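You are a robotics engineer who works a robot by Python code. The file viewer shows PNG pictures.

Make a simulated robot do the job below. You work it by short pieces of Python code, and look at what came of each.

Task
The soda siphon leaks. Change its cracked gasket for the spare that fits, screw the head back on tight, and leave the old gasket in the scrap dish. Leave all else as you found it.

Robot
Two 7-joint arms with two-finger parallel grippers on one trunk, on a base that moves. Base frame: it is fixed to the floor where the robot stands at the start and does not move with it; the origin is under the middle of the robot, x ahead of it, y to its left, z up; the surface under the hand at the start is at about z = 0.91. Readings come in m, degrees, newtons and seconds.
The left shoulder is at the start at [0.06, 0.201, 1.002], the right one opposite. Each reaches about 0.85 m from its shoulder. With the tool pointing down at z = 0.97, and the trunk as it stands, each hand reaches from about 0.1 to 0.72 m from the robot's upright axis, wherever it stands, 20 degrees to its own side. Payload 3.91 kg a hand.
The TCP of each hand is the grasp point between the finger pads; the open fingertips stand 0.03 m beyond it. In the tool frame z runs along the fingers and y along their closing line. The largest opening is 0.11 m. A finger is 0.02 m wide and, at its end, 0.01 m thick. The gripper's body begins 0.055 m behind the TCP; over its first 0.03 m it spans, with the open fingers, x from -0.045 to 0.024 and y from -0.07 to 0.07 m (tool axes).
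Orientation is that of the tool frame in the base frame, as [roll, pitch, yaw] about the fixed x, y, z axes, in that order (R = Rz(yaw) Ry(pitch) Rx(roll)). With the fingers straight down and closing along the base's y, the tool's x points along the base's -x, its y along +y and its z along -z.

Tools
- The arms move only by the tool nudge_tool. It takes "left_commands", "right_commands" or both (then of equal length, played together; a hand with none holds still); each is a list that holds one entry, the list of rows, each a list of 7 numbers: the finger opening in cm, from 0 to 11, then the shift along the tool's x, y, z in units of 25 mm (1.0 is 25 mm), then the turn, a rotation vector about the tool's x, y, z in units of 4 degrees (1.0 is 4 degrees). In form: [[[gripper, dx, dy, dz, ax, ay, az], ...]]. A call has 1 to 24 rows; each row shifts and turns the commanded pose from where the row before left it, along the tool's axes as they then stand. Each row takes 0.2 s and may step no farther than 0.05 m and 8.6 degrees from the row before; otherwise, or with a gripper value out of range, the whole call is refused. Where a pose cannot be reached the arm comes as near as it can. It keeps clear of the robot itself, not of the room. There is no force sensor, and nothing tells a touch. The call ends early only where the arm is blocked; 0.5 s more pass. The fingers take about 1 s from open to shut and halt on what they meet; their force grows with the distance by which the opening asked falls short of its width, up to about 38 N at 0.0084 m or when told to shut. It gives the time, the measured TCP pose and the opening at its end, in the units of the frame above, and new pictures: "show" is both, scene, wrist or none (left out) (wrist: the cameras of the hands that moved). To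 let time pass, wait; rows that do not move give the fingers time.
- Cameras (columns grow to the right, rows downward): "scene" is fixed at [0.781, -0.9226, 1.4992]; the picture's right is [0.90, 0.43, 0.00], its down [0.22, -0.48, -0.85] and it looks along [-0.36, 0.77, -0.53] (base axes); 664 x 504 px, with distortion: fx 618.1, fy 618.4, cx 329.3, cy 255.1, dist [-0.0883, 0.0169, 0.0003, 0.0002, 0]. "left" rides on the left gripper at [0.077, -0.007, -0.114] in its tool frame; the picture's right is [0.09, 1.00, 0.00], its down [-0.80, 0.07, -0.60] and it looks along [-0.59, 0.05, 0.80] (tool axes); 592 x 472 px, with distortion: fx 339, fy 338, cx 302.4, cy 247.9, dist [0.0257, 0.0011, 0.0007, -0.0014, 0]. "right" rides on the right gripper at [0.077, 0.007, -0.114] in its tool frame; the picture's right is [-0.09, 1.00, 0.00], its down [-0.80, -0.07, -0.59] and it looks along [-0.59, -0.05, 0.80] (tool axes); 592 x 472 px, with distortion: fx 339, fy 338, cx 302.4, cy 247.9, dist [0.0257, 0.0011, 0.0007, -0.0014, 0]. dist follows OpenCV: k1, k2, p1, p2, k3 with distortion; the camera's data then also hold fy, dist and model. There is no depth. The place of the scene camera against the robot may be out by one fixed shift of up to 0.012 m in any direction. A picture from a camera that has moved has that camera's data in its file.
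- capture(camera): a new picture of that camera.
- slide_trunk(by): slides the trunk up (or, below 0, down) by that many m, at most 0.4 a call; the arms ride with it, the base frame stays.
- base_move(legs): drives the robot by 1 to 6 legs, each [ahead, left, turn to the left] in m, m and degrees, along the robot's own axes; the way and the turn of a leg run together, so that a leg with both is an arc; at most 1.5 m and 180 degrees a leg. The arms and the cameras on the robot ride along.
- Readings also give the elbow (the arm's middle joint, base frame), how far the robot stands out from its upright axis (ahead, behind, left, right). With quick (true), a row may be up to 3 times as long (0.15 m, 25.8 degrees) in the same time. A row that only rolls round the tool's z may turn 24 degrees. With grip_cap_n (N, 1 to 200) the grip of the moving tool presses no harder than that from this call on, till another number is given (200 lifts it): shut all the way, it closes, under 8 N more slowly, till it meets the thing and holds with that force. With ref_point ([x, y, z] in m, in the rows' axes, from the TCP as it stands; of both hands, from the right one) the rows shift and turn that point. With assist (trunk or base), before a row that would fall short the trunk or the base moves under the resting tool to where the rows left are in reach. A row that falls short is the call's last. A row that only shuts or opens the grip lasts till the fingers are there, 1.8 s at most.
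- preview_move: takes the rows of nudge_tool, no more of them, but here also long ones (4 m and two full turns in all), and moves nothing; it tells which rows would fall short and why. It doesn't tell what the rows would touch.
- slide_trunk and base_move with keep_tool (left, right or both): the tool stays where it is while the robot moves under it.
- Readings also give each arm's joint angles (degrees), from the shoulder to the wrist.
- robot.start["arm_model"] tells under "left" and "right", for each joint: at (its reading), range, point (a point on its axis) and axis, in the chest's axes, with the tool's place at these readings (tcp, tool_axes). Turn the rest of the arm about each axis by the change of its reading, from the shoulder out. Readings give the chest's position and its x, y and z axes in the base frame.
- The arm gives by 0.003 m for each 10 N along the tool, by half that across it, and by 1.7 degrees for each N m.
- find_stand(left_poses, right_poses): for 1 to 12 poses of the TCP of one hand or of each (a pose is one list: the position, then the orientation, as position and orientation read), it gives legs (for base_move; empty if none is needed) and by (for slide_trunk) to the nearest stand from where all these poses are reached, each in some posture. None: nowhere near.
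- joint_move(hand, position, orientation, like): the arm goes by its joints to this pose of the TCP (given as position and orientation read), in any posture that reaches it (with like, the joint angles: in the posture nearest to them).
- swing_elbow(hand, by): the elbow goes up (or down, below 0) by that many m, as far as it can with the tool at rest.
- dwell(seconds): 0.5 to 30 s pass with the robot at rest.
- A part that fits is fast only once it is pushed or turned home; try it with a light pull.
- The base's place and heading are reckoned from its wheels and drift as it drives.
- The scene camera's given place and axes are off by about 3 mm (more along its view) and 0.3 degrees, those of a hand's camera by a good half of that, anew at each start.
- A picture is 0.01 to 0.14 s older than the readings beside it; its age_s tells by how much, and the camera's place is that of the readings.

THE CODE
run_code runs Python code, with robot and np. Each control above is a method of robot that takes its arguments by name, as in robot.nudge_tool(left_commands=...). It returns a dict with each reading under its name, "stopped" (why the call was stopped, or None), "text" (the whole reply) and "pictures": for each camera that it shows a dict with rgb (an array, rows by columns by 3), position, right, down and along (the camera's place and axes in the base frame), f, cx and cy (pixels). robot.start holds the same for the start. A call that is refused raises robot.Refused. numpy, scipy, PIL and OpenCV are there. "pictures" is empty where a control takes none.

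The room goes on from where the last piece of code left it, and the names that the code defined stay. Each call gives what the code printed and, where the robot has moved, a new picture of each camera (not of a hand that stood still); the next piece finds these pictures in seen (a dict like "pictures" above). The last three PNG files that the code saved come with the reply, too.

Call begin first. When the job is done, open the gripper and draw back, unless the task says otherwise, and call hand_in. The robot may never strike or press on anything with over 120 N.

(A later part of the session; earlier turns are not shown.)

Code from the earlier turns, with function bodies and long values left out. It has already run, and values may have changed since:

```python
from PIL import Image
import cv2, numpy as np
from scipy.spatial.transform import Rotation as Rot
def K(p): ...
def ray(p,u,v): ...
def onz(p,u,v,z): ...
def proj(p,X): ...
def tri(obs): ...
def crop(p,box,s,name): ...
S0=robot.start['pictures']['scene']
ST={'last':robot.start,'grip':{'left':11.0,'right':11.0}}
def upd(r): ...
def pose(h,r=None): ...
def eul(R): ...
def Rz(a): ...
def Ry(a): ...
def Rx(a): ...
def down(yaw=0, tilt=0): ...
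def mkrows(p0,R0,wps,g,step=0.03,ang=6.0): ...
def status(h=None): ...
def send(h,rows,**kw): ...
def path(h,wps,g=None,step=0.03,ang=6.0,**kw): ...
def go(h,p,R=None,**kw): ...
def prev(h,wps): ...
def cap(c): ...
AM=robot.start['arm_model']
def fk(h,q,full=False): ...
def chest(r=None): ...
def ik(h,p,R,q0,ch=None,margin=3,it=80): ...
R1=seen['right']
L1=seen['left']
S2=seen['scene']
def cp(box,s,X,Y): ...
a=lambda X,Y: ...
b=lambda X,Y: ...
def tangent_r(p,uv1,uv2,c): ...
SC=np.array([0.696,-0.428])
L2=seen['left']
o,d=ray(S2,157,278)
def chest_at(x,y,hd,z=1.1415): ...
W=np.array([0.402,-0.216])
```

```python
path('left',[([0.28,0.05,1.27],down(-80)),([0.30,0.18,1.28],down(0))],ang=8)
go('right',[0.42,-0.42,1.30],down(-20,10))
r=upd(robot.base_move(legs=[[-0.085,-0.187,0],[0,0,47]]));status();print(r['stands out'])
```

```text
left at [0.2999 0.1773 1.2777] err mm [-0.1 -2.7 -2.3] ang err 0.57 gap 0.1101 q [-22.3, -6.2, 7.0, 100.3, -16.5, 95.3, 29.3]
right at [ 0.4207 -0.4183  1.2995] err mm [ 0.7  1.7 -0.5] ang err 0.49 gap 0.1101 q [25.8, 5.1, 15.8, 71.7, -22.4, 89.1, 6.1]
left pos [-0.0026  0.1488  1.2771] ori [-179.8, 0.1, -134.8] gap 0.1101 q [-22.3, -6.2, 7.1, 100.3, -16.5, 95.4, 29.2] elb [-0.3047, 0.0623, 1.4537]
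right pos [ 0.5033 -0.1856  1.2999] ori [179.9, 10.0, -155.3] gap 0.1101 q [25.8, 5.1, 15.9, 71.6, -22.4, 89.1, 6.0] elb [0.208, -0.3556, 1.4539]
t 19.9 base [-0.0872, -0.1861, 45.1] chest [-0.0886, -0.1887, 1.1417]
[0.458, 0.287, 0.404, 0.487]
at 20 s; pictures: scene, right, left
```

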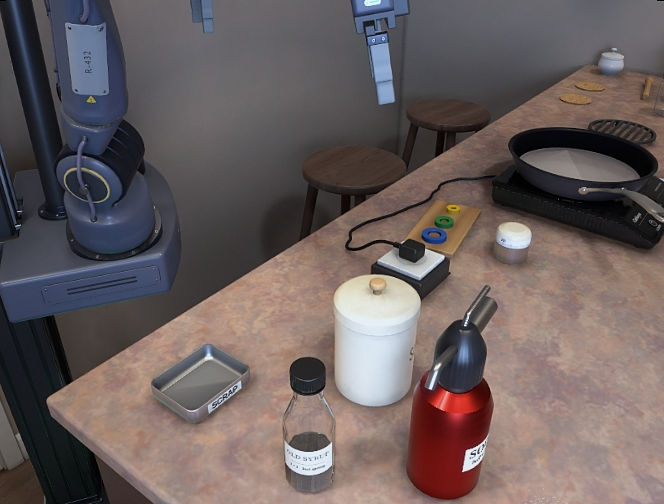

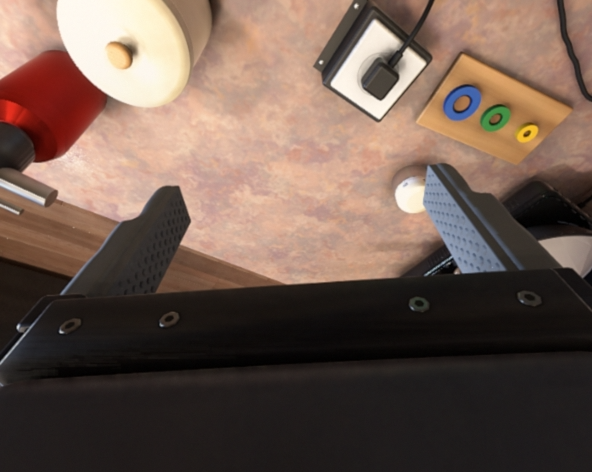

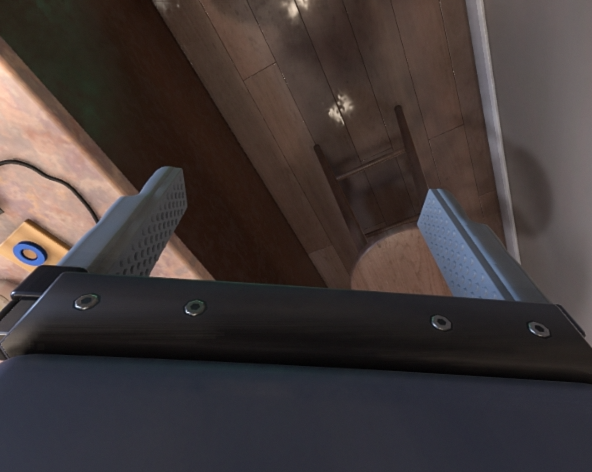

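```python
R3=seen['right']
go('right',[0.63,-0.42,1.22],down(0,8)); VA=cap('right')
go('right',[0.655,-0.44,1.21],down(79,0)); VB=cap('right')
Image.fromarray(VA['rgb']).resize((1184,944),Image.LANCZOS).save('a.png')
Image.fromarray(VB['rgb']).resize((1184,944),Image.LANCZOS).save('b.png')
```

```text
right at [ 0.63   -0.4211  1.2204] err mm [ 0.  -1.1  0.4] ang err 0.24 gap 0.1101 q [50.2, 21.5, -1.8, 48.7, -10.4, 85.6, -9.2]
right at [ 0.657  -0.4394  1.2112] err mm [2.  0.6 1.2] ang err 0.14 gap 0.1101 q [53.9, 38.6, 5.9, 19.4, -17.0, 105.8, -90.9]
at 26 s; pictures: scene, right, a.png, b.png
```

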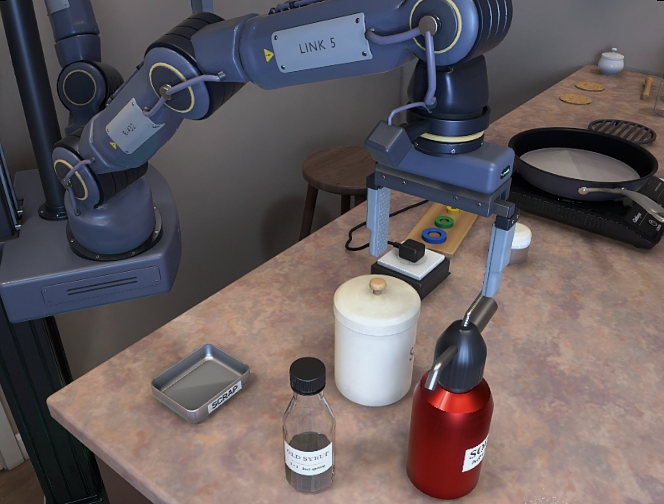

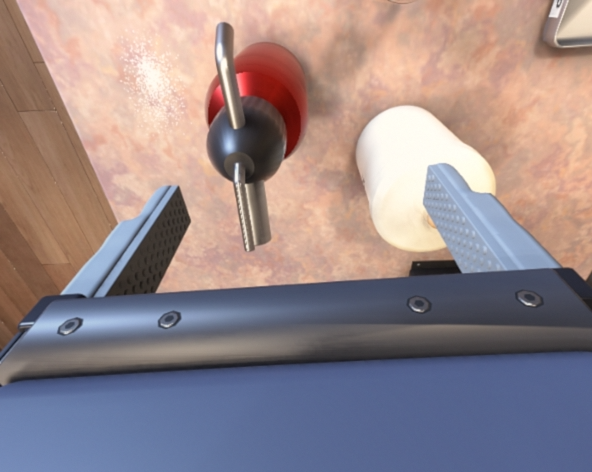

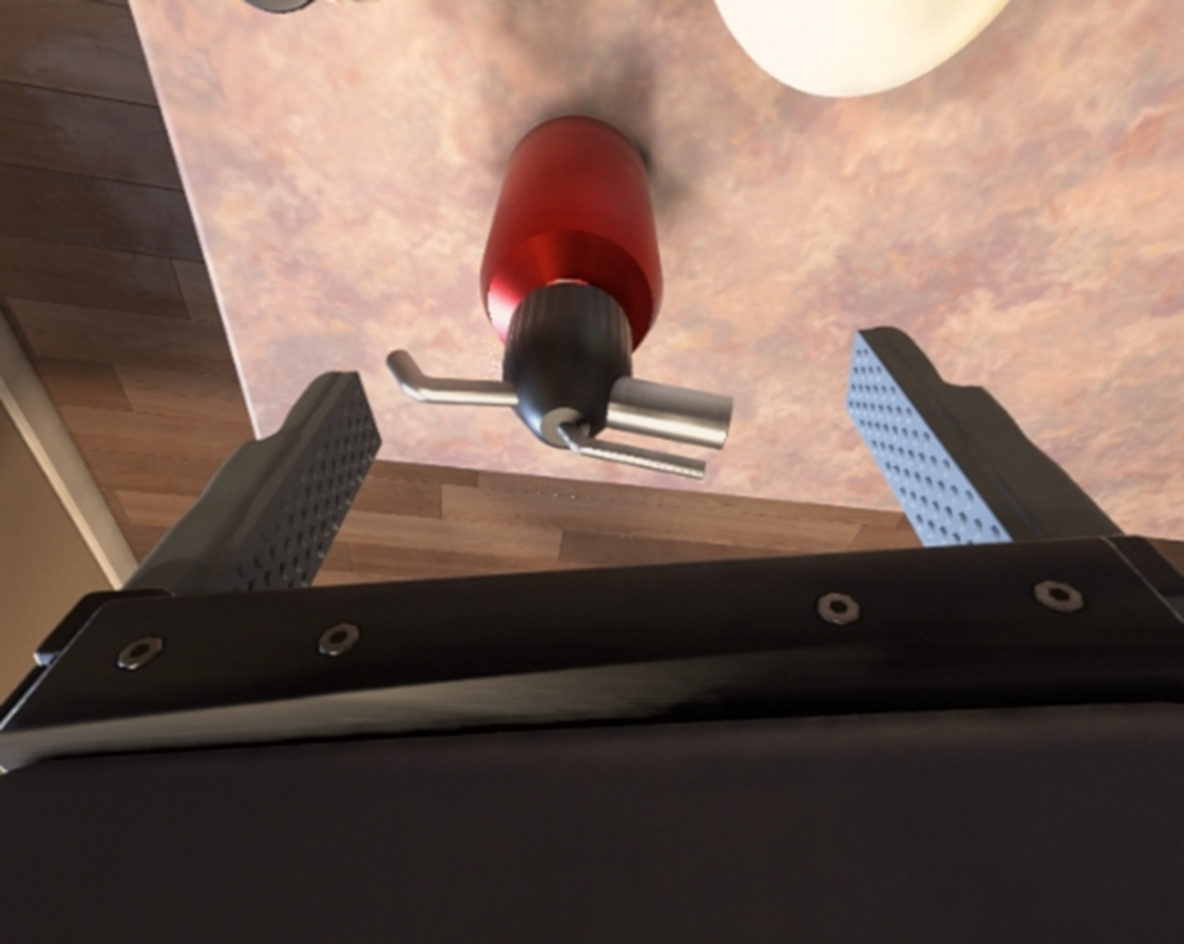

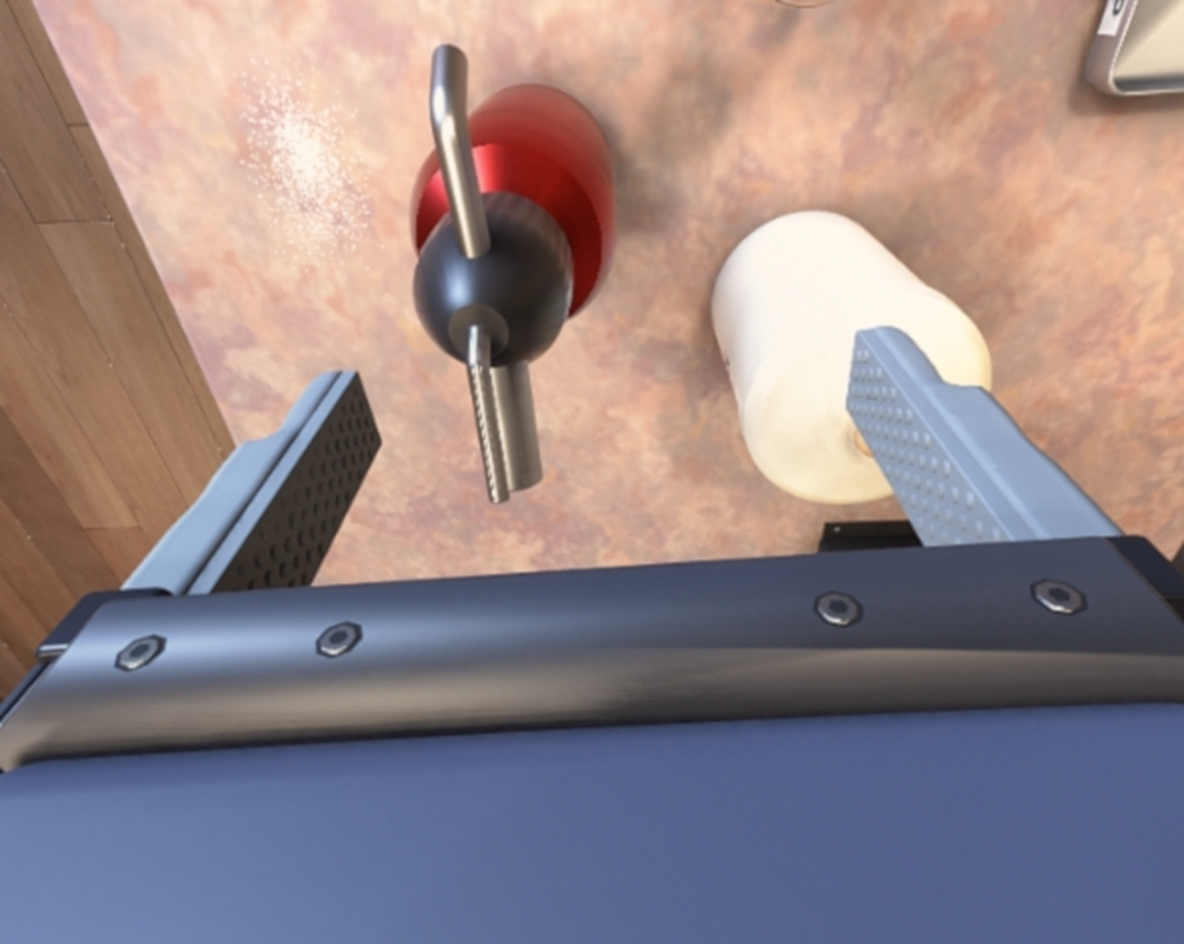

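```python
a=lambda X,Y:(VA,)+cp((0,0),2,X,Y)
b=lambda X,Y:(VB,)+cp((0,0),2,X,Y)
for n,o in dict(top=[a(565,427),b(478,331)],levertip=[a(704,470),b(499,497)],spoutknee=[a(422,390),b(448,112)],spouttip=[a(397,359),b(450,58)]).items():
    print(n,tri(o))
c=np.array([0.696,-0.428])
print(tangent_r(VA,a(503,360)[1:],a(633,360)[1:],c))
print(tangent_r(VA,a(480,285)[1:],a(663,285)[1:],c))
print(tangent_r(VB,b(414,290)[1:],b(573,275)[1:],c))
def draw(p,circles=(),pts=(),box=None,s=4,name='a.png'):
    box=box or (0,0,p['rgb'].shape[1],p['rgb'].shape[0])
    im=Image.fromarray(p['rgb']).crop(box);im=np.array(im.resize((int(im.width*s),int(im.height*s)),Image.LANCZOS))
    T=lambda uv:((uv+0.5-np.array(box[:2]))*s)
    for c,r in circles:
        th=np.linspace(0,2*np.pi,60);P=np.array(c)+r*np.c_[np.cos(th),np.sin(th),0*th]
        for q in T(proj(p,P)): cv2.circle(im,(int(q[0]),int(q[1])),1,(0,255,0),-1)
    for P in pts:
        q=T(proj(p,P))[0];cv2.drawMarker(im,(int(q[0]),int(q[1])),(0,255,255),cv2.MARKER_CROSS,12,1)
    Image.fromarray(im).save(name)
```

```text
top (array([ 0.6981, -0.4408,  1.1213]), [0.0002, 0.0002])
levertip (array([ 0.7083, -0.3901,  1.1397]), [0.0001, 0.0001])
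spoutknee (array([ 0.687 , -0.4968,  1.1046]), [0.0014, 0.0014])
spouttip (array([ 0.6842, -0.5087,  1.0867]), [0.0005, 0.0005])
[(-0.0382, 1.095), (0.0148, 1.0832)]
[(-0.0533, 1.0508), (0.0314, 1.028)]
[(-0.0337, 1.1106), (0.0206, 1.0236)]
at 26 s; pictures: none, as the robot has not moved
```

```python
HC=np.array([0.698,-0.4405]);YAW0=78.5
path('right',[([0.69,-0.4405,1.18],down(YAW0)),([*HC,1.15],down(YAW0))],step=0.015)
go('right',[*HC,1.11],down(YAW0),step=0.01)
V=cap('right');draw(V,[([*HC,1.1213],0.0085),([*HC,1.085],0.026)],[[*HC,1.1213]],(100,0,500,320),3)
```

```text
right at [ 0.6749 -0.4403  1.1927] err mm [-23.1   0.2  42.7] ang err 0.33 gap 0.1101 q [53.1, 48.4, 5.2, 3.0, -17.8, 112.0, -92.7]
right at [ 0.6966 -0.4399  1.1089] err mm [-1.4  0.6 -1.1] ang err 0.22 gap 0.1101 q [55.3, 48.2, 5.7, 19.3, -16.5, 95.8, -89.7]
at 29 s; pictures: scene, right, a.png
```

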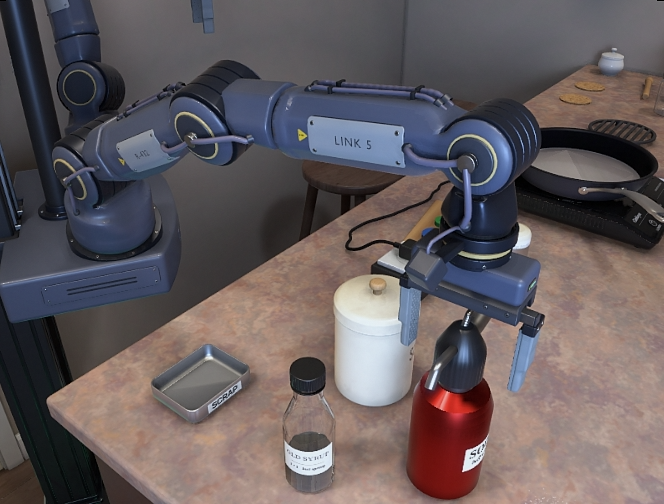

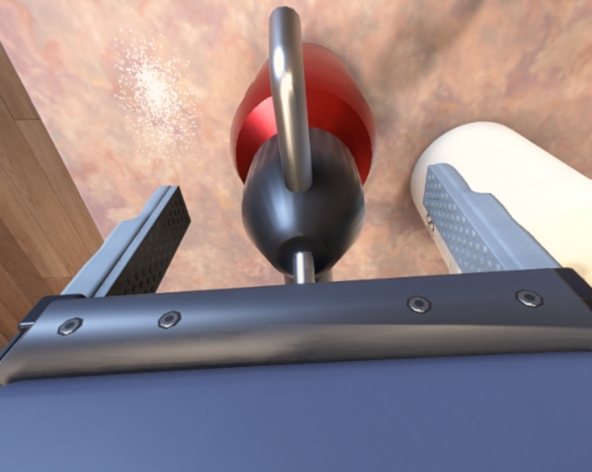

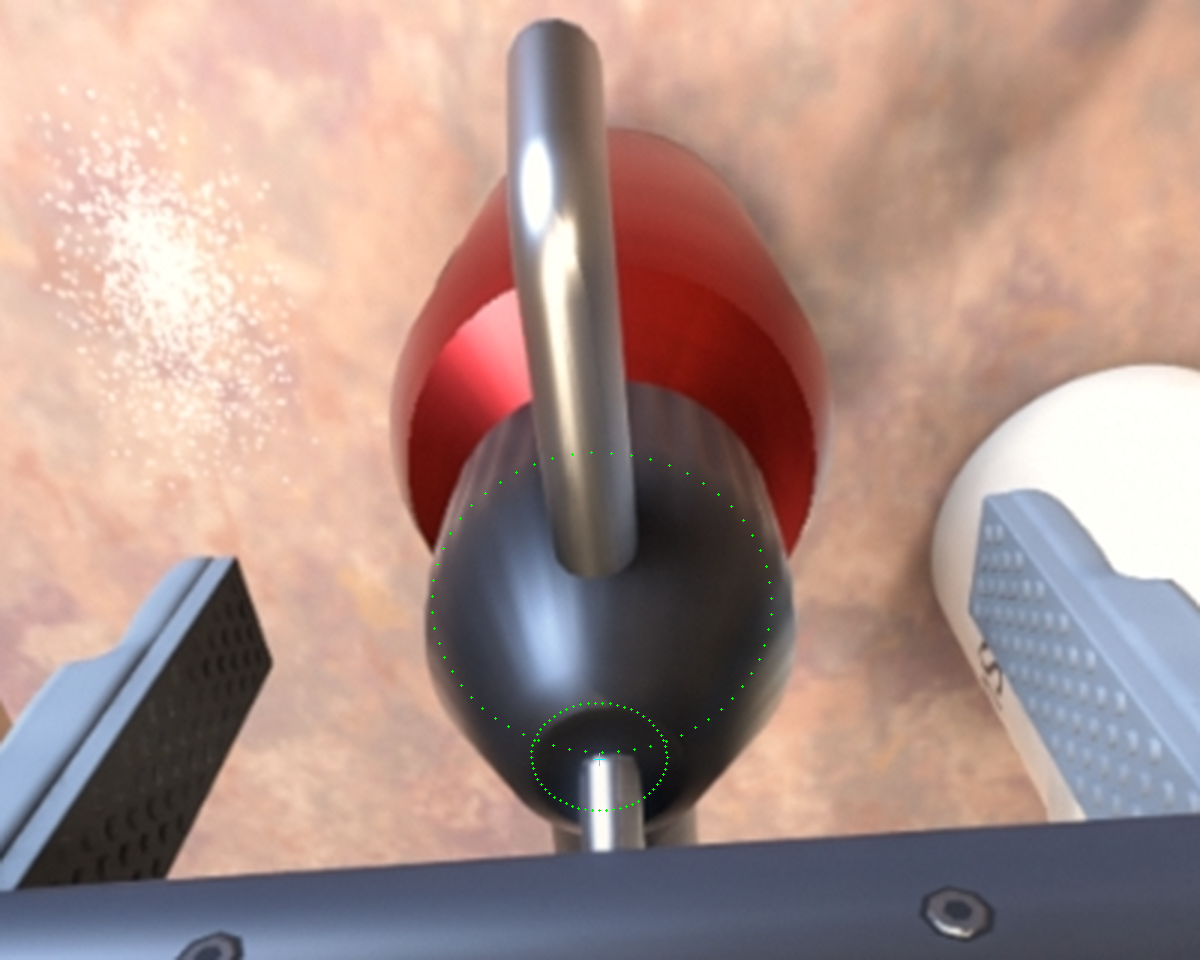

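```python
p,R=pose('right')
for x in (0.01,-0.01):
    for y in (-0.055,0.055): print(x,y,proj(V,p+R@[x,y,0.03]))
print([cp((100,0),3,*q) for q in ((234,558),(986,497),(272,662),(970,610))])
HC=np.array([0.6968,-0.440])
draw(VA,[([*HC,z],r) for z,r in ((0.91,0.0425),(1.02,0.0425),(1.05,0.0265),(1.09,0.0265),(1.1213,0.0085))],[],(180,40,400,260),5,'a.png')
draw(V,[([*HC,z],r) for z,r in ((0.91,0.0425),(1.02,0.0425),(1.05,0.0265),(1.09,0.0265),(1.1213,0.0085))],[],(200,0,400,300),4,'b.png')
crop(seen['scene'],(390,270,560,420),6,'c.png')
```

```text
0.01 -0.055 [[183.8714 189.5426]]
0.01 0.055 [[422.9829 170.0844]]
-0.01 -0.055 [[195.7351 225.5542]]
-0.01 0.055 [[417.9202 208.7276]]
[(177.5, 185.5), (428.1666666666667, 165.16666666666666), (190.16666666666669, 220.16666666666666), (422.8333333333333, 202.83333333333334)]
at 29 s; pictures: a.png, b.png, c.png
```

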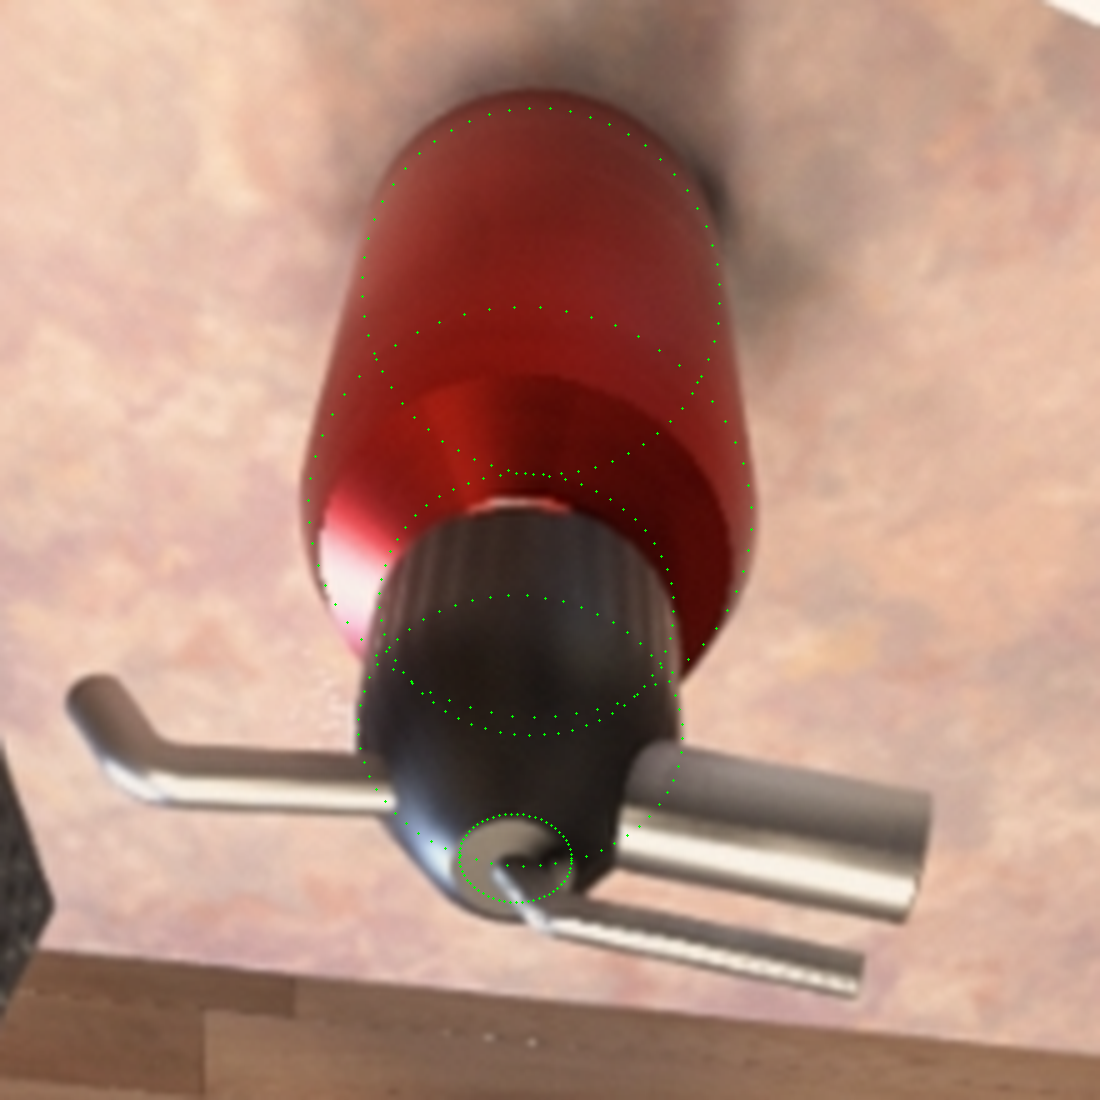

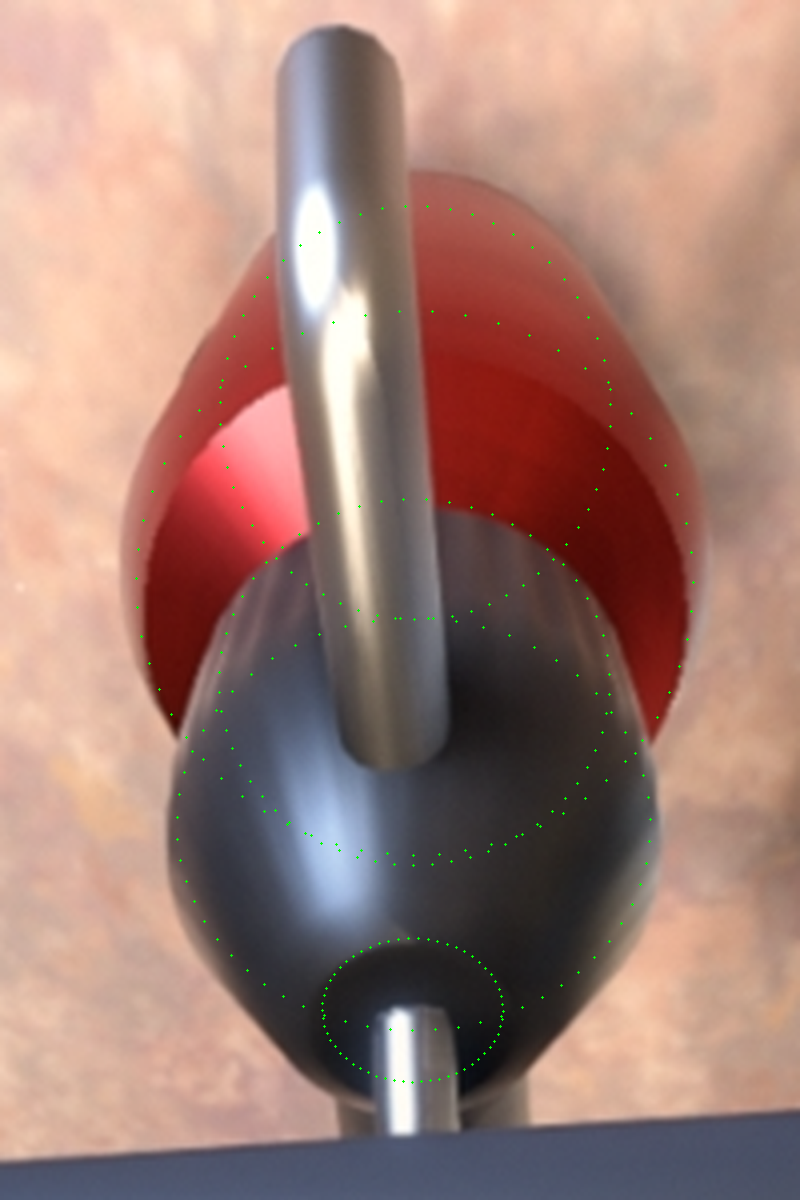

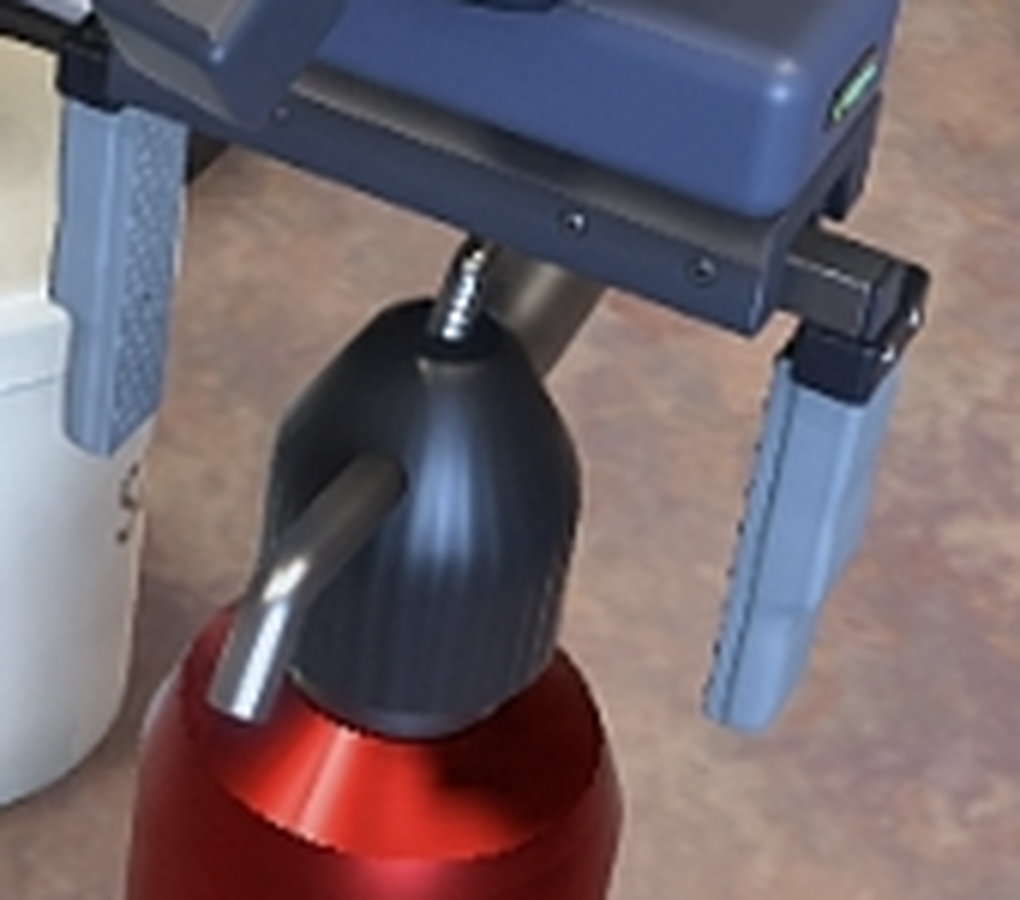

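```python
_path=path
def path(h,wps,tol=0.008,**kw):
    r=_path(h,wps,**kw)
    p,R=pose(h)
    if np.linalg.norm(p-np.array(wps[-1][0]))>tol or r['stopped']:
        print(r['text']); raise RuntimeError('fell short')
    return r
def grip(h,g,n=1,**kw):
    ST['grip'][h]=g
    r=send(h,[[float(g),0,0,0,0,0,0]]*n,**kw); print(h,'gap',r[h+'_finger_gap'],'pos',r[h+'_position'],r[h+'_orientation']); return r
go('right',[*HC,1.094],down(YAW0),step=0.008,g=7.5)
grip('right',0,2)
PICK=pose('right');PICKBASE=ST['last']['robot x, y, heading']
VG0=cap('right')
go('right',[*HC,1.11],down(YAW0),step=0.005)
```

```text
right at [ 0.698  -0.4405  1.0954] err mm [ 1.2 -0.5  1.4] ang err 0.1 gap 0.0747 q [55.8, 47.9, 5.7, 22.5, -16.3, 93.0, -89.3]
right gap 0.0517 pos [0.6979, -0.4409, 1.0958] [179.9, -0.1, -101.4]
right at [ 0.6954 -0.4385  1.1088] err mm [-1.4  1.5 -1.2] ang err 0.41 gap 0.0517 q [55.3, 47.2, 5.6, 21.3, -16.4, 95.2, -89.7]
at 33 s; pictures: scene, right
```

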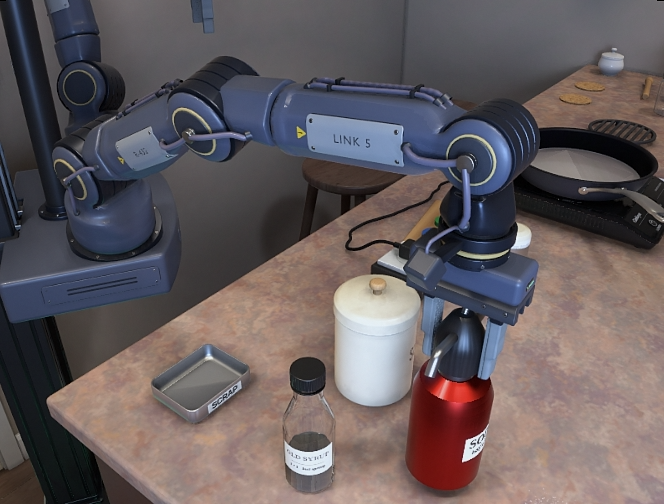

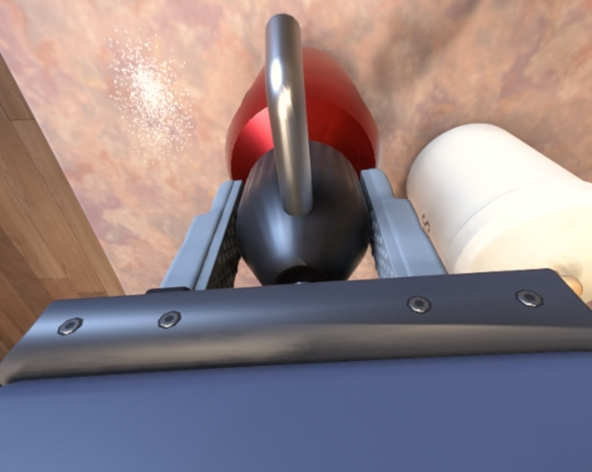

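```python
r=go('right',[0.695,-0.435,1.125],down(15),ang=5)
print(r['text'])
s=cap('scene');crop(s,(390,360,520,500),7,'a.png')
```

```text
right at [ 0.695  -0.4367  1.1272] err mm [ 0.  -1.7  2.2] ang err 0.66 gap 0.0517 q [53.7, 47.9, 0.1, 16.7, -11.5, 98.5, -26.9]
time: 36.1
left_position: [-0.002, 0.1492, 1.2787]
left_orientation: [-179.9, 0.1, -134.8]
left_finger_gap: 0.1101
left_joint angles: [-22.3, -6.4, 7.0, 100.4, -16.5, 95.4, 29.1]
left_elbow: [-0.3043, 0.0637, 1.4535]
right_position: [0.695, -0.4367, 1.1272]
right_orientation: [179.7, 0.5, -165.3]
right_finger_gap: 0.0517
right_joint angles: [53.7, 47.9, 0.1, 16.7, -11.5, 98.5, -26.9]
right_elbow: [0.391, -0.3732, 1.2826]
right joints allow a turn about the tool's z of: [200.0, -150.0]
trunk travel left (down, up): [-0.586, 0.004]
robot x, y, heading: [-0.0872, -0.1861, 45.1]
stands out: [0.429, 0.287, 0.402, 0.791]
chest position: [-0.0867, -0.1881, 1.1417]
chest axes: [[0.7075, 0.7067, -0.0015], [-0.7067, 0.7075, 0.0017], [0.0023, -0.0002, 1.0]]
at 36 s; pictures: scene, right, a.png
```

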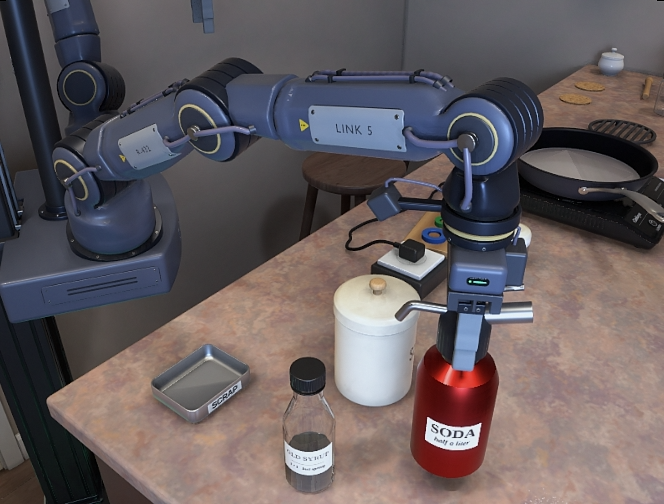

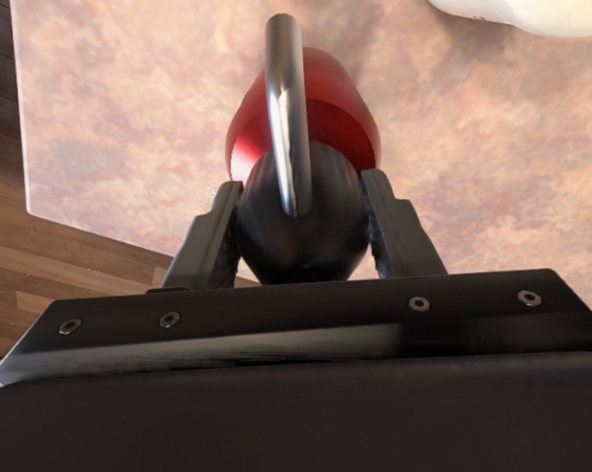

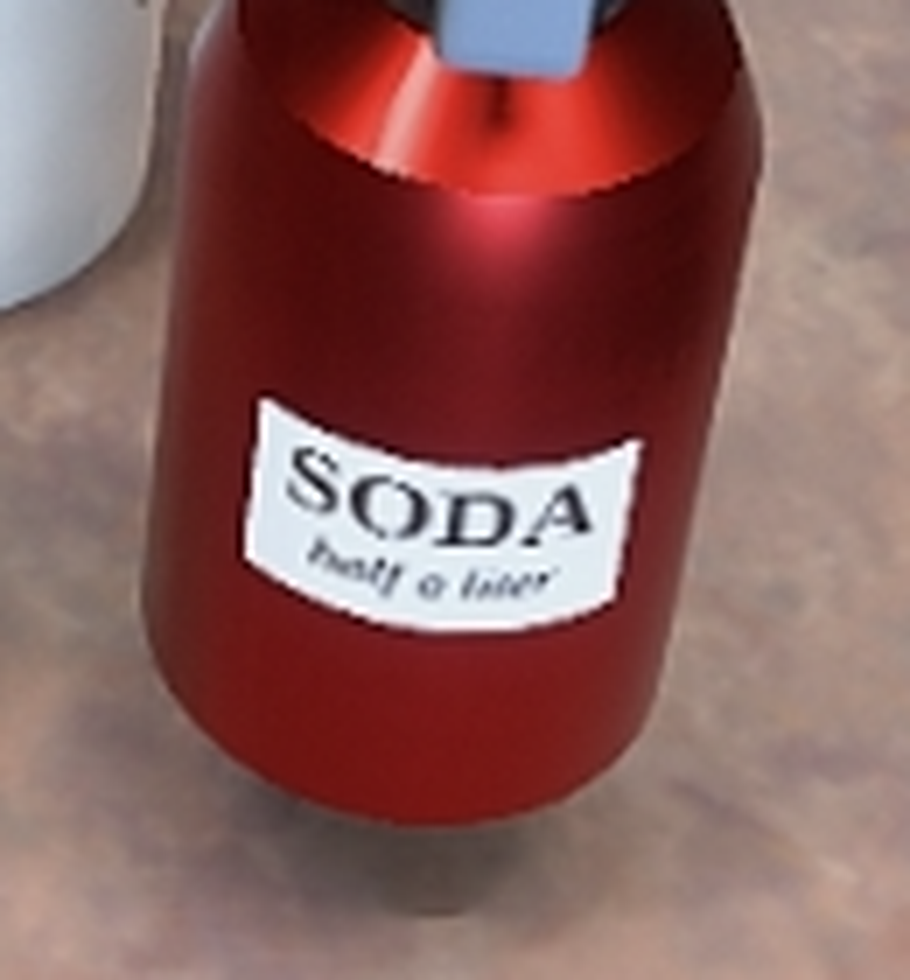

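```python
print('knob',tri([(R3,119,55),(S0,377,284)]),tri([(R1,364,245),(S0,377,284)]))
print('socket corners R3',[onz(R3,u,v,0.91) for u,v in ((313,68),(353,0))])
print('socket corners L1',[onz(L1,u,v,0.91) for u,v in ((230,127),(221,178),(307,150),(292,200))])
print('box top',tri([(S0,371,264),(L1,236,131)]))
print('jar',tri([(S0,514,230),(L1,341,257)]))
q=ST['last']['right_joint angles']
WPS=[[0.69,-0.38,1.13],[0.695,-0.29,1.135],[0.65,-0.215,1.15],[0.57,-0.19,1.16],[0.48,-0.195,1.15],[0.41,-0.215,1.125]]
for p in WPS:
    q,e,el=ik('right',p,down(15),q);print(p,np.round(q),round(e,4),el, 'clear',np.linalg.norm(np.array(p[:2])-[0.566,-0.332])-0.056-0.043)
prev('right',[(p,down(15)) for p in WPS]);
```

```text
knob (array([ 0.564 , -0.3302,  1.0673]), [0.0029, 0.0029]) (array([ 0.564 , -0.3167,  1.0614]), [0.0024, 0.0024])
socket corners R3 [array([ 0.5609, -0.1439,  0.91  ]), array([ 0.4765, -0.1259,  0.91  ])]
socket corners L1 [array([ 0.4719, -0.1121,  0.91  ]), array([ 0.5599, -0.1308,  0.91  ]), array([0.4977, 0.0113, 0.91  ]), array([ 0.5914, -0.0067,  0.91  ])]
box top (array([ 0.4695, -0.0981,  0.937 ]), [0.0011, 0.0011])
jar (array([0.6735, 0.0897, 0.9579]), [0.0021, 0.0021])
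[0.69, -0.38, 1.13] [ 47.  43.  -1.  28. -13.  94. -20.] 0.0 [ 0.3799 -0.3507  1.3152] clear 0.03396616110875729
[0.695, -0.29, 1.135] [ 38.  45.  -1.  28. -15.  94. -11.] 0.0 [ 0.3844 -0.3104  1.3177] clear 0.03666502865514017
[0.65, -0.215, 1.15] [ 28.  36.  -2.  46. -16.  88.  -0.] 0.0 [ 0.3484 -0.2942  1.3672] clear 0.0450312466098937
[0.57, -0.19, 1.16] [ 22.  22.  -1.  70. -18.  80.   9.] 0.0 [ 0.2883 -0.313   1.419 ] clear 0.043056326856638114
[0.48, -0.195, 1.15] [ 19.   9.  -1.  93. -20.  72.  16.] 0.0 [ 0.2238 -0.3461  1.4495] clear 0.06275598906995684
[0.41, -0.215, 1.125] [ 19.  -1.  -0. 110. -21.  65.  19.] 0.0001 [ 0.1742 -0.373   1.4597] clear 0.09599999999999999
every row is in reach
at 36 s; pictures: scene
```

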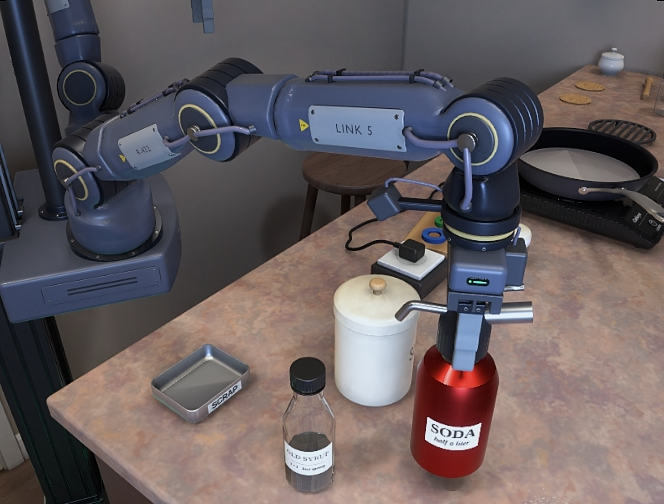

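```python
path('right',[(p,down(15)) for p in WPS[:4]],step=0.018)
s1=cap('scene');Image.fromarray(s1['rgb']).save('a.png')
path('right',[(p,down(15)) for p in WPS[4:]],step=0.018)
```

```text
right at [ 0.5692 -0.1901  1.1559] err mm [-0.8 -0.1 -4.1] ang err 0.33 gap 0.0517 q [24.4, 21.9, 2.1, 71.0, -19.8, 79.8, 9.8]
right at [ 0.4079 -0.2149  1.124 ] err mm [-2.1  0.1 -1. ] ang err 0.35 gap 0.0517 q [21.6, -1.5, 2.4, 110.5, -20.5, 65.6, 18.2]
at 44 s; pictures: scene, right, a.png
```

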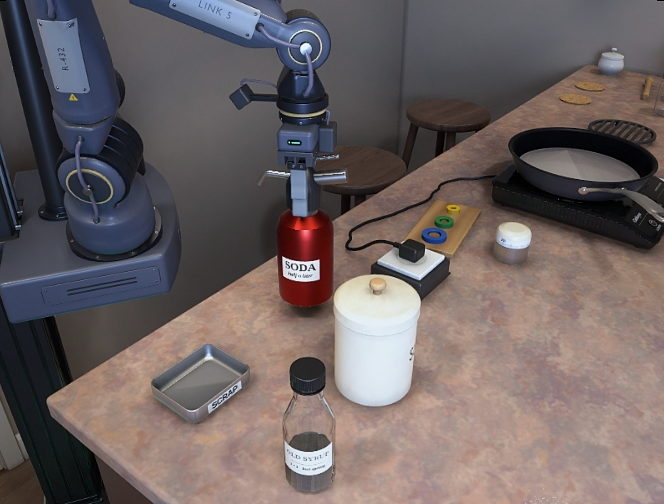

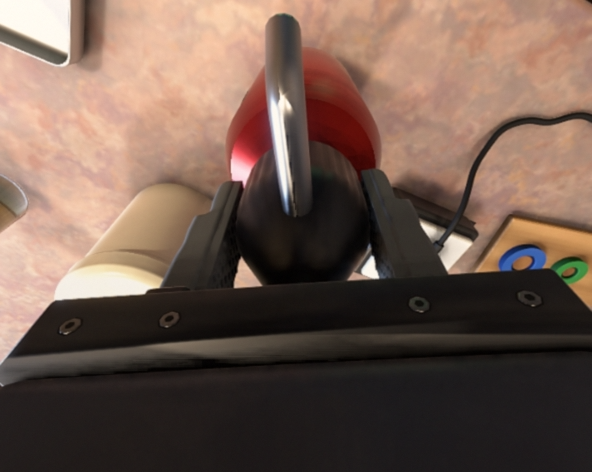

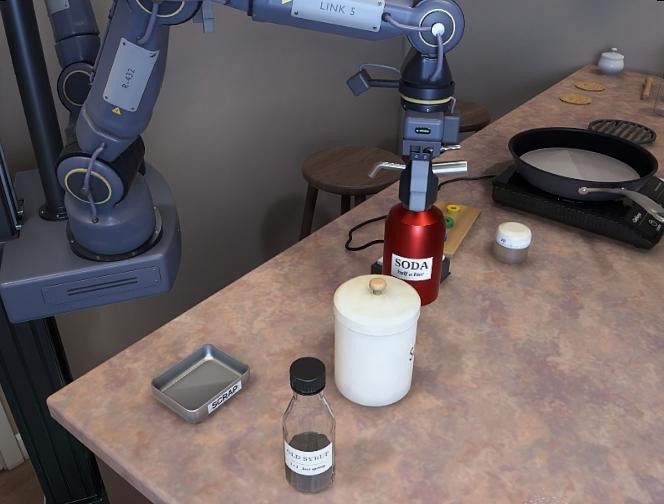

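```python
def side(az,tilt=0):
    z=np.array([np.cos(np.radians(az)),np.sin(np.radians(az)),0]);x=np.array([0,0,1.])
    t=np.radians(tilt);z,x=z*np.cos(t)-x*np.sin(t),x*np.cos(t)+z*np.sin(t)
    return np.c_[x,np.cross(z,x),z]
rng=np.random.default_rng(0)
def ikall(h,p,R,ch=None,n=25):
    lo,hi=np.array(AM[h]['range']).T;out=[]
    for i in range(n):
        q,e,el=ik(h,p,R,rng.uniform(lo*0.8,hi*0.8),ch,it=60)
        if e<5e-4: out.append((np.minimum(q-lo,hi-q).min(),q,el))
    out.sort(key=lambda t:-t[0]);return out
W=np.array([0.405,-0.21])
for base in ((-0.03,-0.12,0),(-0.04,-0.15,-13)):
  for az in (-45,-60,-80):
    o=ikall('left',[*W,0.995],side(az),chest_at(*base))
    print(base,az,len(o))
    for m,q,el in o[:4]: print('   ',round(m),np.round(q),el)
```

```text
(-0.03, -0.12, 0) -45 13
    29 [ 19.  84.  38. 123. -34. -66. 120.] [0.3459 0.1992 1.1371]
    29 [ 26.  89.  43. 123. -34. -61. 112.] [0.3336 0.2209 1.0959]
    17 [ 16.  81.  34. 123. 147.  69. -56.] [0.3506 0.1843 1.1593]
    15 [ -60.   83.  -36.  123.    1.  -96. -157.] [ 0.1983 -0.1753  1.2804]
(-0.03, -0.12, 0) -60 13
    33 [ 30.  83.  43. 119. -50. -41. 129.] [0.3206 0.2518 1.1224]
    30 [ 35.  88.  48. 119. 133.  34. -60.] [0.3062 0.2665 1.084 ]
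    21 [-32.  70. -21. 119. 143.  91.   1.] [ 0.2976 -0.0391  1.3069]
    20 [  7.  70.  19. 119. -50. -62. 152.] [0.3436 0.1595 1.2376]
(-0.03, -0.12, 0) -80 10
    44 [ 16.  70.  25. 108.  92.  47.  -0.] [0.3342 0.2023 1.2227]
    35 [ 34.  83.  48. 108.  70.  23.   6.] [0.3068 0.2728 1.1156]
    32 [-21.  68. -18. 108. 113.  83.   8.] [0.3203 0.0214 1.3017]
    27 [ 40.  91.  57. 108.  44.  13.  26.] [0.2858 0.2856 1.059 ]
(-0.04, -0.15, -13) -45 13
    20 [  6.  65.   5. 132. -33. -91. 149.] [0.3782 0.0433 1.2628]
    19 [ 13.  66.  11. 132. 145.  88. -36.] [0.3816 0.074  1.2465]
    18 [ 11.  66.  10. 132. 146.  89. -35.] [0.381  0.0665 1.2507]
    16 [  5.  65.   4. 132. 148.  92. -30.] [0.3774 0.0377 1.2652]
(-0.04, -0.15, -13) -60 11
    25 [ 61.  87.  53. 127. -50. -29. 114.] [0.2857 0.2731 1.0562]
    25 [  8.  60.  -2. 127. 127.  81. -19.] [0.3674 0.0599 1.2859]
    22 [ 26.  63.  17. 127. -57. -66. 150.] [0.3648 0.1472 1.2424]
    16 [ 15.  61.   6. 127. -55. -75. 156.] [0.3685 0.0975 1.2709]
(-0.04, -0.15, -13) -80 18
    35 [ 47.  68.  39. 117.  79.  37.  -1.] [0.3286 0.2388 1.1814]
    35 [ 15.  57.   2. 117.  98.  69.  -2.] [0.3603 0.1023 1.2867]
    25 [ 67.  93.  65. 117.  -5.  12.  68.] [0.257  0.2819 1.0193]
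    23 [ 68.  95.  67. 117. -19.  13.  81.] [0.2502 0.28   1.0055]
at 44 s; pictures: none, as the robot has not moved
```

```python
go('right',[*W,1.102],down(15),step=0.008)
go('right',[*W,1.096],down(15),step=0.003)
V1=cap('right')
go('right',[*W,1.093],down(15),step=0.002)
V2=cap('right')
print(np.abs(V1['rgb'].astype(int)-V2['rgb']).mean())
Image.fromarray(np.hstack([V1['rgb'][:300,150:450],V2['rgb'][:300,150:450]])).resize((1200,600),Image.LANCZOS).save('a.png')
```

```text
right at [ 0.4064 -0.2109  1.1058] err mm [ 1.4 -0.9  3.8] ang err 0.41 gap 0.0517 q [21.5, 0.4, 2.4, 112.7, -21.9, 62.1, 20.7]
right at [ 0.4052 -0.2095  1.0946] err mm [ 0.2  0.5 -1.4] ang err 0.3 gap 0.0517 q [21.7, 1.3, 2.1, 113.7, -22.0, 59.9, 20.3]
right at [ 0.4047 -0.2088  1.0954] err mm [-0.3  1.2  2.4] ang err 0.32 gap 0.0517 q [21.7, 1.0, 2.1, 114.0, -22.2, 59.6, 20.8]
5.904541723927317
at 47 s; pictures: scene, right, a.png
```

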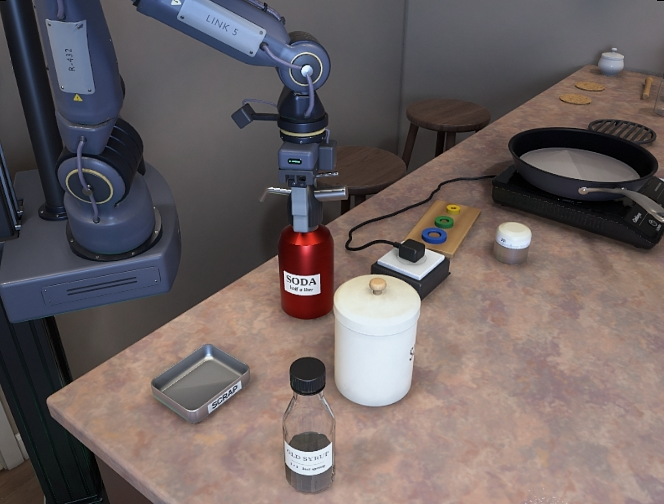

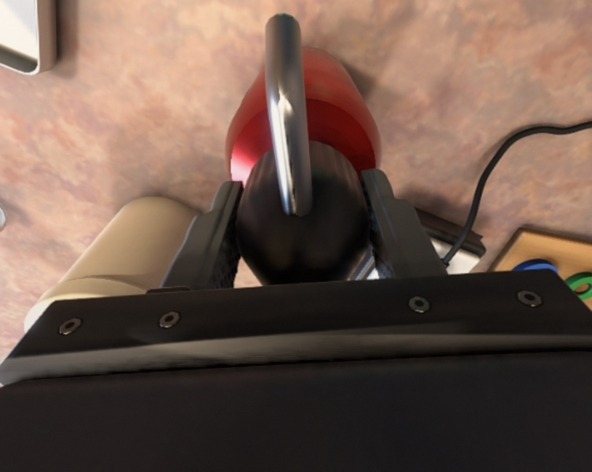

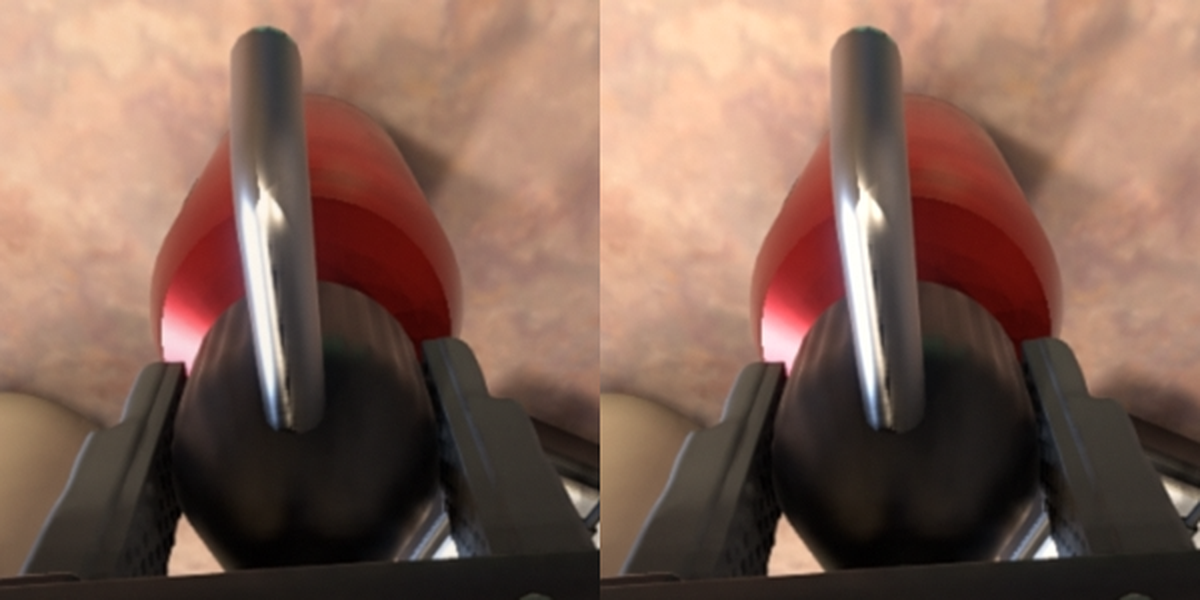

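```python
CMD={'left':None,'right':None};RES={'left':[],'right':[]}
def resync(h): CMD[h]=pose(h);RES[h]=[]
def path(h,wps,g=None,step=0.03,ang=6.0,tol=0.008,quiet=False,**kw):
    if g is None: g=ST['grip'][h]
    ST['grip'][h]=g
    if CMD[h] is None: resync(h)
    p0,R0=CMD[h]
    wps=[(np.array(p,float),R0 if R is None else R) for p,R in wps]
    r=send(h,mkrows(p0,R0,wps,g,step,ang),**kw)
    p,R=pose(h);CMD[h]=wps[-1]
    e=p-wps[-1][0];er=np.degrees(Rot.from_matrix(R@wps[-1][1].T).as_rotvec())
    RES[h].append(np.r_[e*1000,er])
    if not quiet: print(h,'at',p,'err mm',np.round(e*1000,1),'deg',np.round(er,1),'gap',r[h+'_finger_gap'],'q',r[h+'_joint angles'],'chz',r['chest position'][2])
    if np.linalg.norm(e)>tol or r['stopped']:
        print(r['text']);CMD[h]=None; raise RuntimeError('fell short')
    return r
def rel(h,d=(0,0,0),dyaw=0,**kw):
    if CMD[h] is None: resync(h)
    p,R=CMD[h];return go(h,p+np.array(d),Rz(dyaw)@R,**kw)
CMD['right']=(np.array([*W,1.095]),down(15))
rel('right',(0,0,-0.002))
grip('right',6.0);grip('right',10)
rel('right',(0,0,0.13),step=0.02,g=11)
```

```text
right at [ 0.4047 -0.2088  1.0954] err mm [-0.3  1.2  2.4] deg [ 0.2 -0.3  0. ] gap 0.0517 q [21.7, 1.0, 2.1, 114.0, -22.1, 59.6, 20.8] chz 1.1404
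right gap 0.0596 pos [0.4056, -0.21, 1.091] [-180.0, 0.5, -165.2]
right gap 0.0996 pos [0.4054, -0.21, 1.0914] [-180.0, 0.3, -165.2]
right at [ 0.4043 -0.2101  1.2233] err mm [-0.7 -0.1  0.3] deg [ 0.1 -0.3 -0.2] gap 0.1096 q [17.7, -6.1, 5.7, 98.1, -19.2, 83.7, 19.5] chz 1.1403
at 52 s; pictures: scene, right
```

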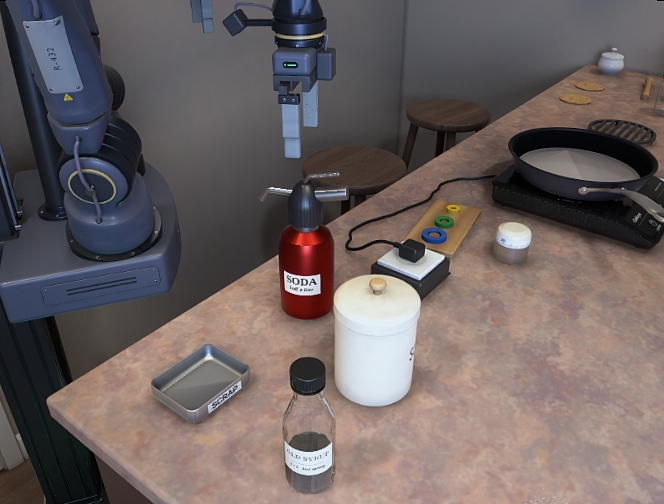

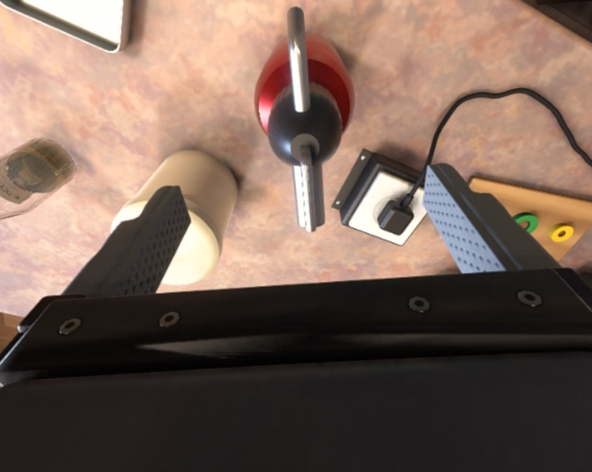

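```python
SW0=seen['scene']
go('right',[0.36,-0.21,1.28],down(15))
r=upd(robot.base_move(legs=[[0,0,-58]]));status()
x,y,hd=r['robot x, y, heading'];d=Rz(-hd)@np.array([-0.035-x,-0.145-y,0]);print(d)
r=upd(robot.base_move(legs=[[float(d[0]),float(d[1]),float(-13-hd)]]));status()
resync('left');resync('right')
```

```text
right at [ 0.3592 -0.2103  1.279 ] err mm [-0.8 -0.3 -1. ] deg [ 0.  -0.4 -0.2] gap 0.1096 q [14.6, -12.4, 10.5, 95.3, -18.0, 94.8, 23.9] chz 1.1415
left pos [ 0.2375 -0.0689  1.2778] ori [-179.7, 0.1, 169.6] gap 0.1101 q [-22.3, -6.1, 7.1, 100.1, -16.5, 95.6, 29.2] elb [-0.0027, 0.1327, 1.4517]
right pos [ 0.1467 -0.57    1.2786] ori [-179.9, 0.3, 139.3] gap 0.1096 q [14.6, -12.5, 10.3, 95.3, -18.0, 94.8, 23.8] elb [-0.1528, -0.4768, 1.4584]
t 55.4 base [-0.0907, -0.1888, -10.6] chest [-0.0883, -0.1865, 1.1413]
[0.0467 0.0533 0.    ]
left pos [ 0.2968 -0.0407  1.2788] ori [-179.8, 0.2, 167.1] gap 0.1101 q [-22.4, -6.3, 7.2, 100.2, -16.5, 95.6, 29.3] elb [0.0673, 0.1714, 1.4521]
right pos [ 0.1826 -0.5366  1.2799] ori [179.9, 0.3, 136.9] gap 0.1096 q [14.6, -12.6, 10.3, 95.4, -18.0, 94.9, 23.7] elb [-0.112, -0.4349, 1.4568]
t 56.5 base [-0.0342, -0.1449, -12.7] chest [-0.0324, -0.1464, 1.1391]
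at 56 s; pictures: scene, right, left
```

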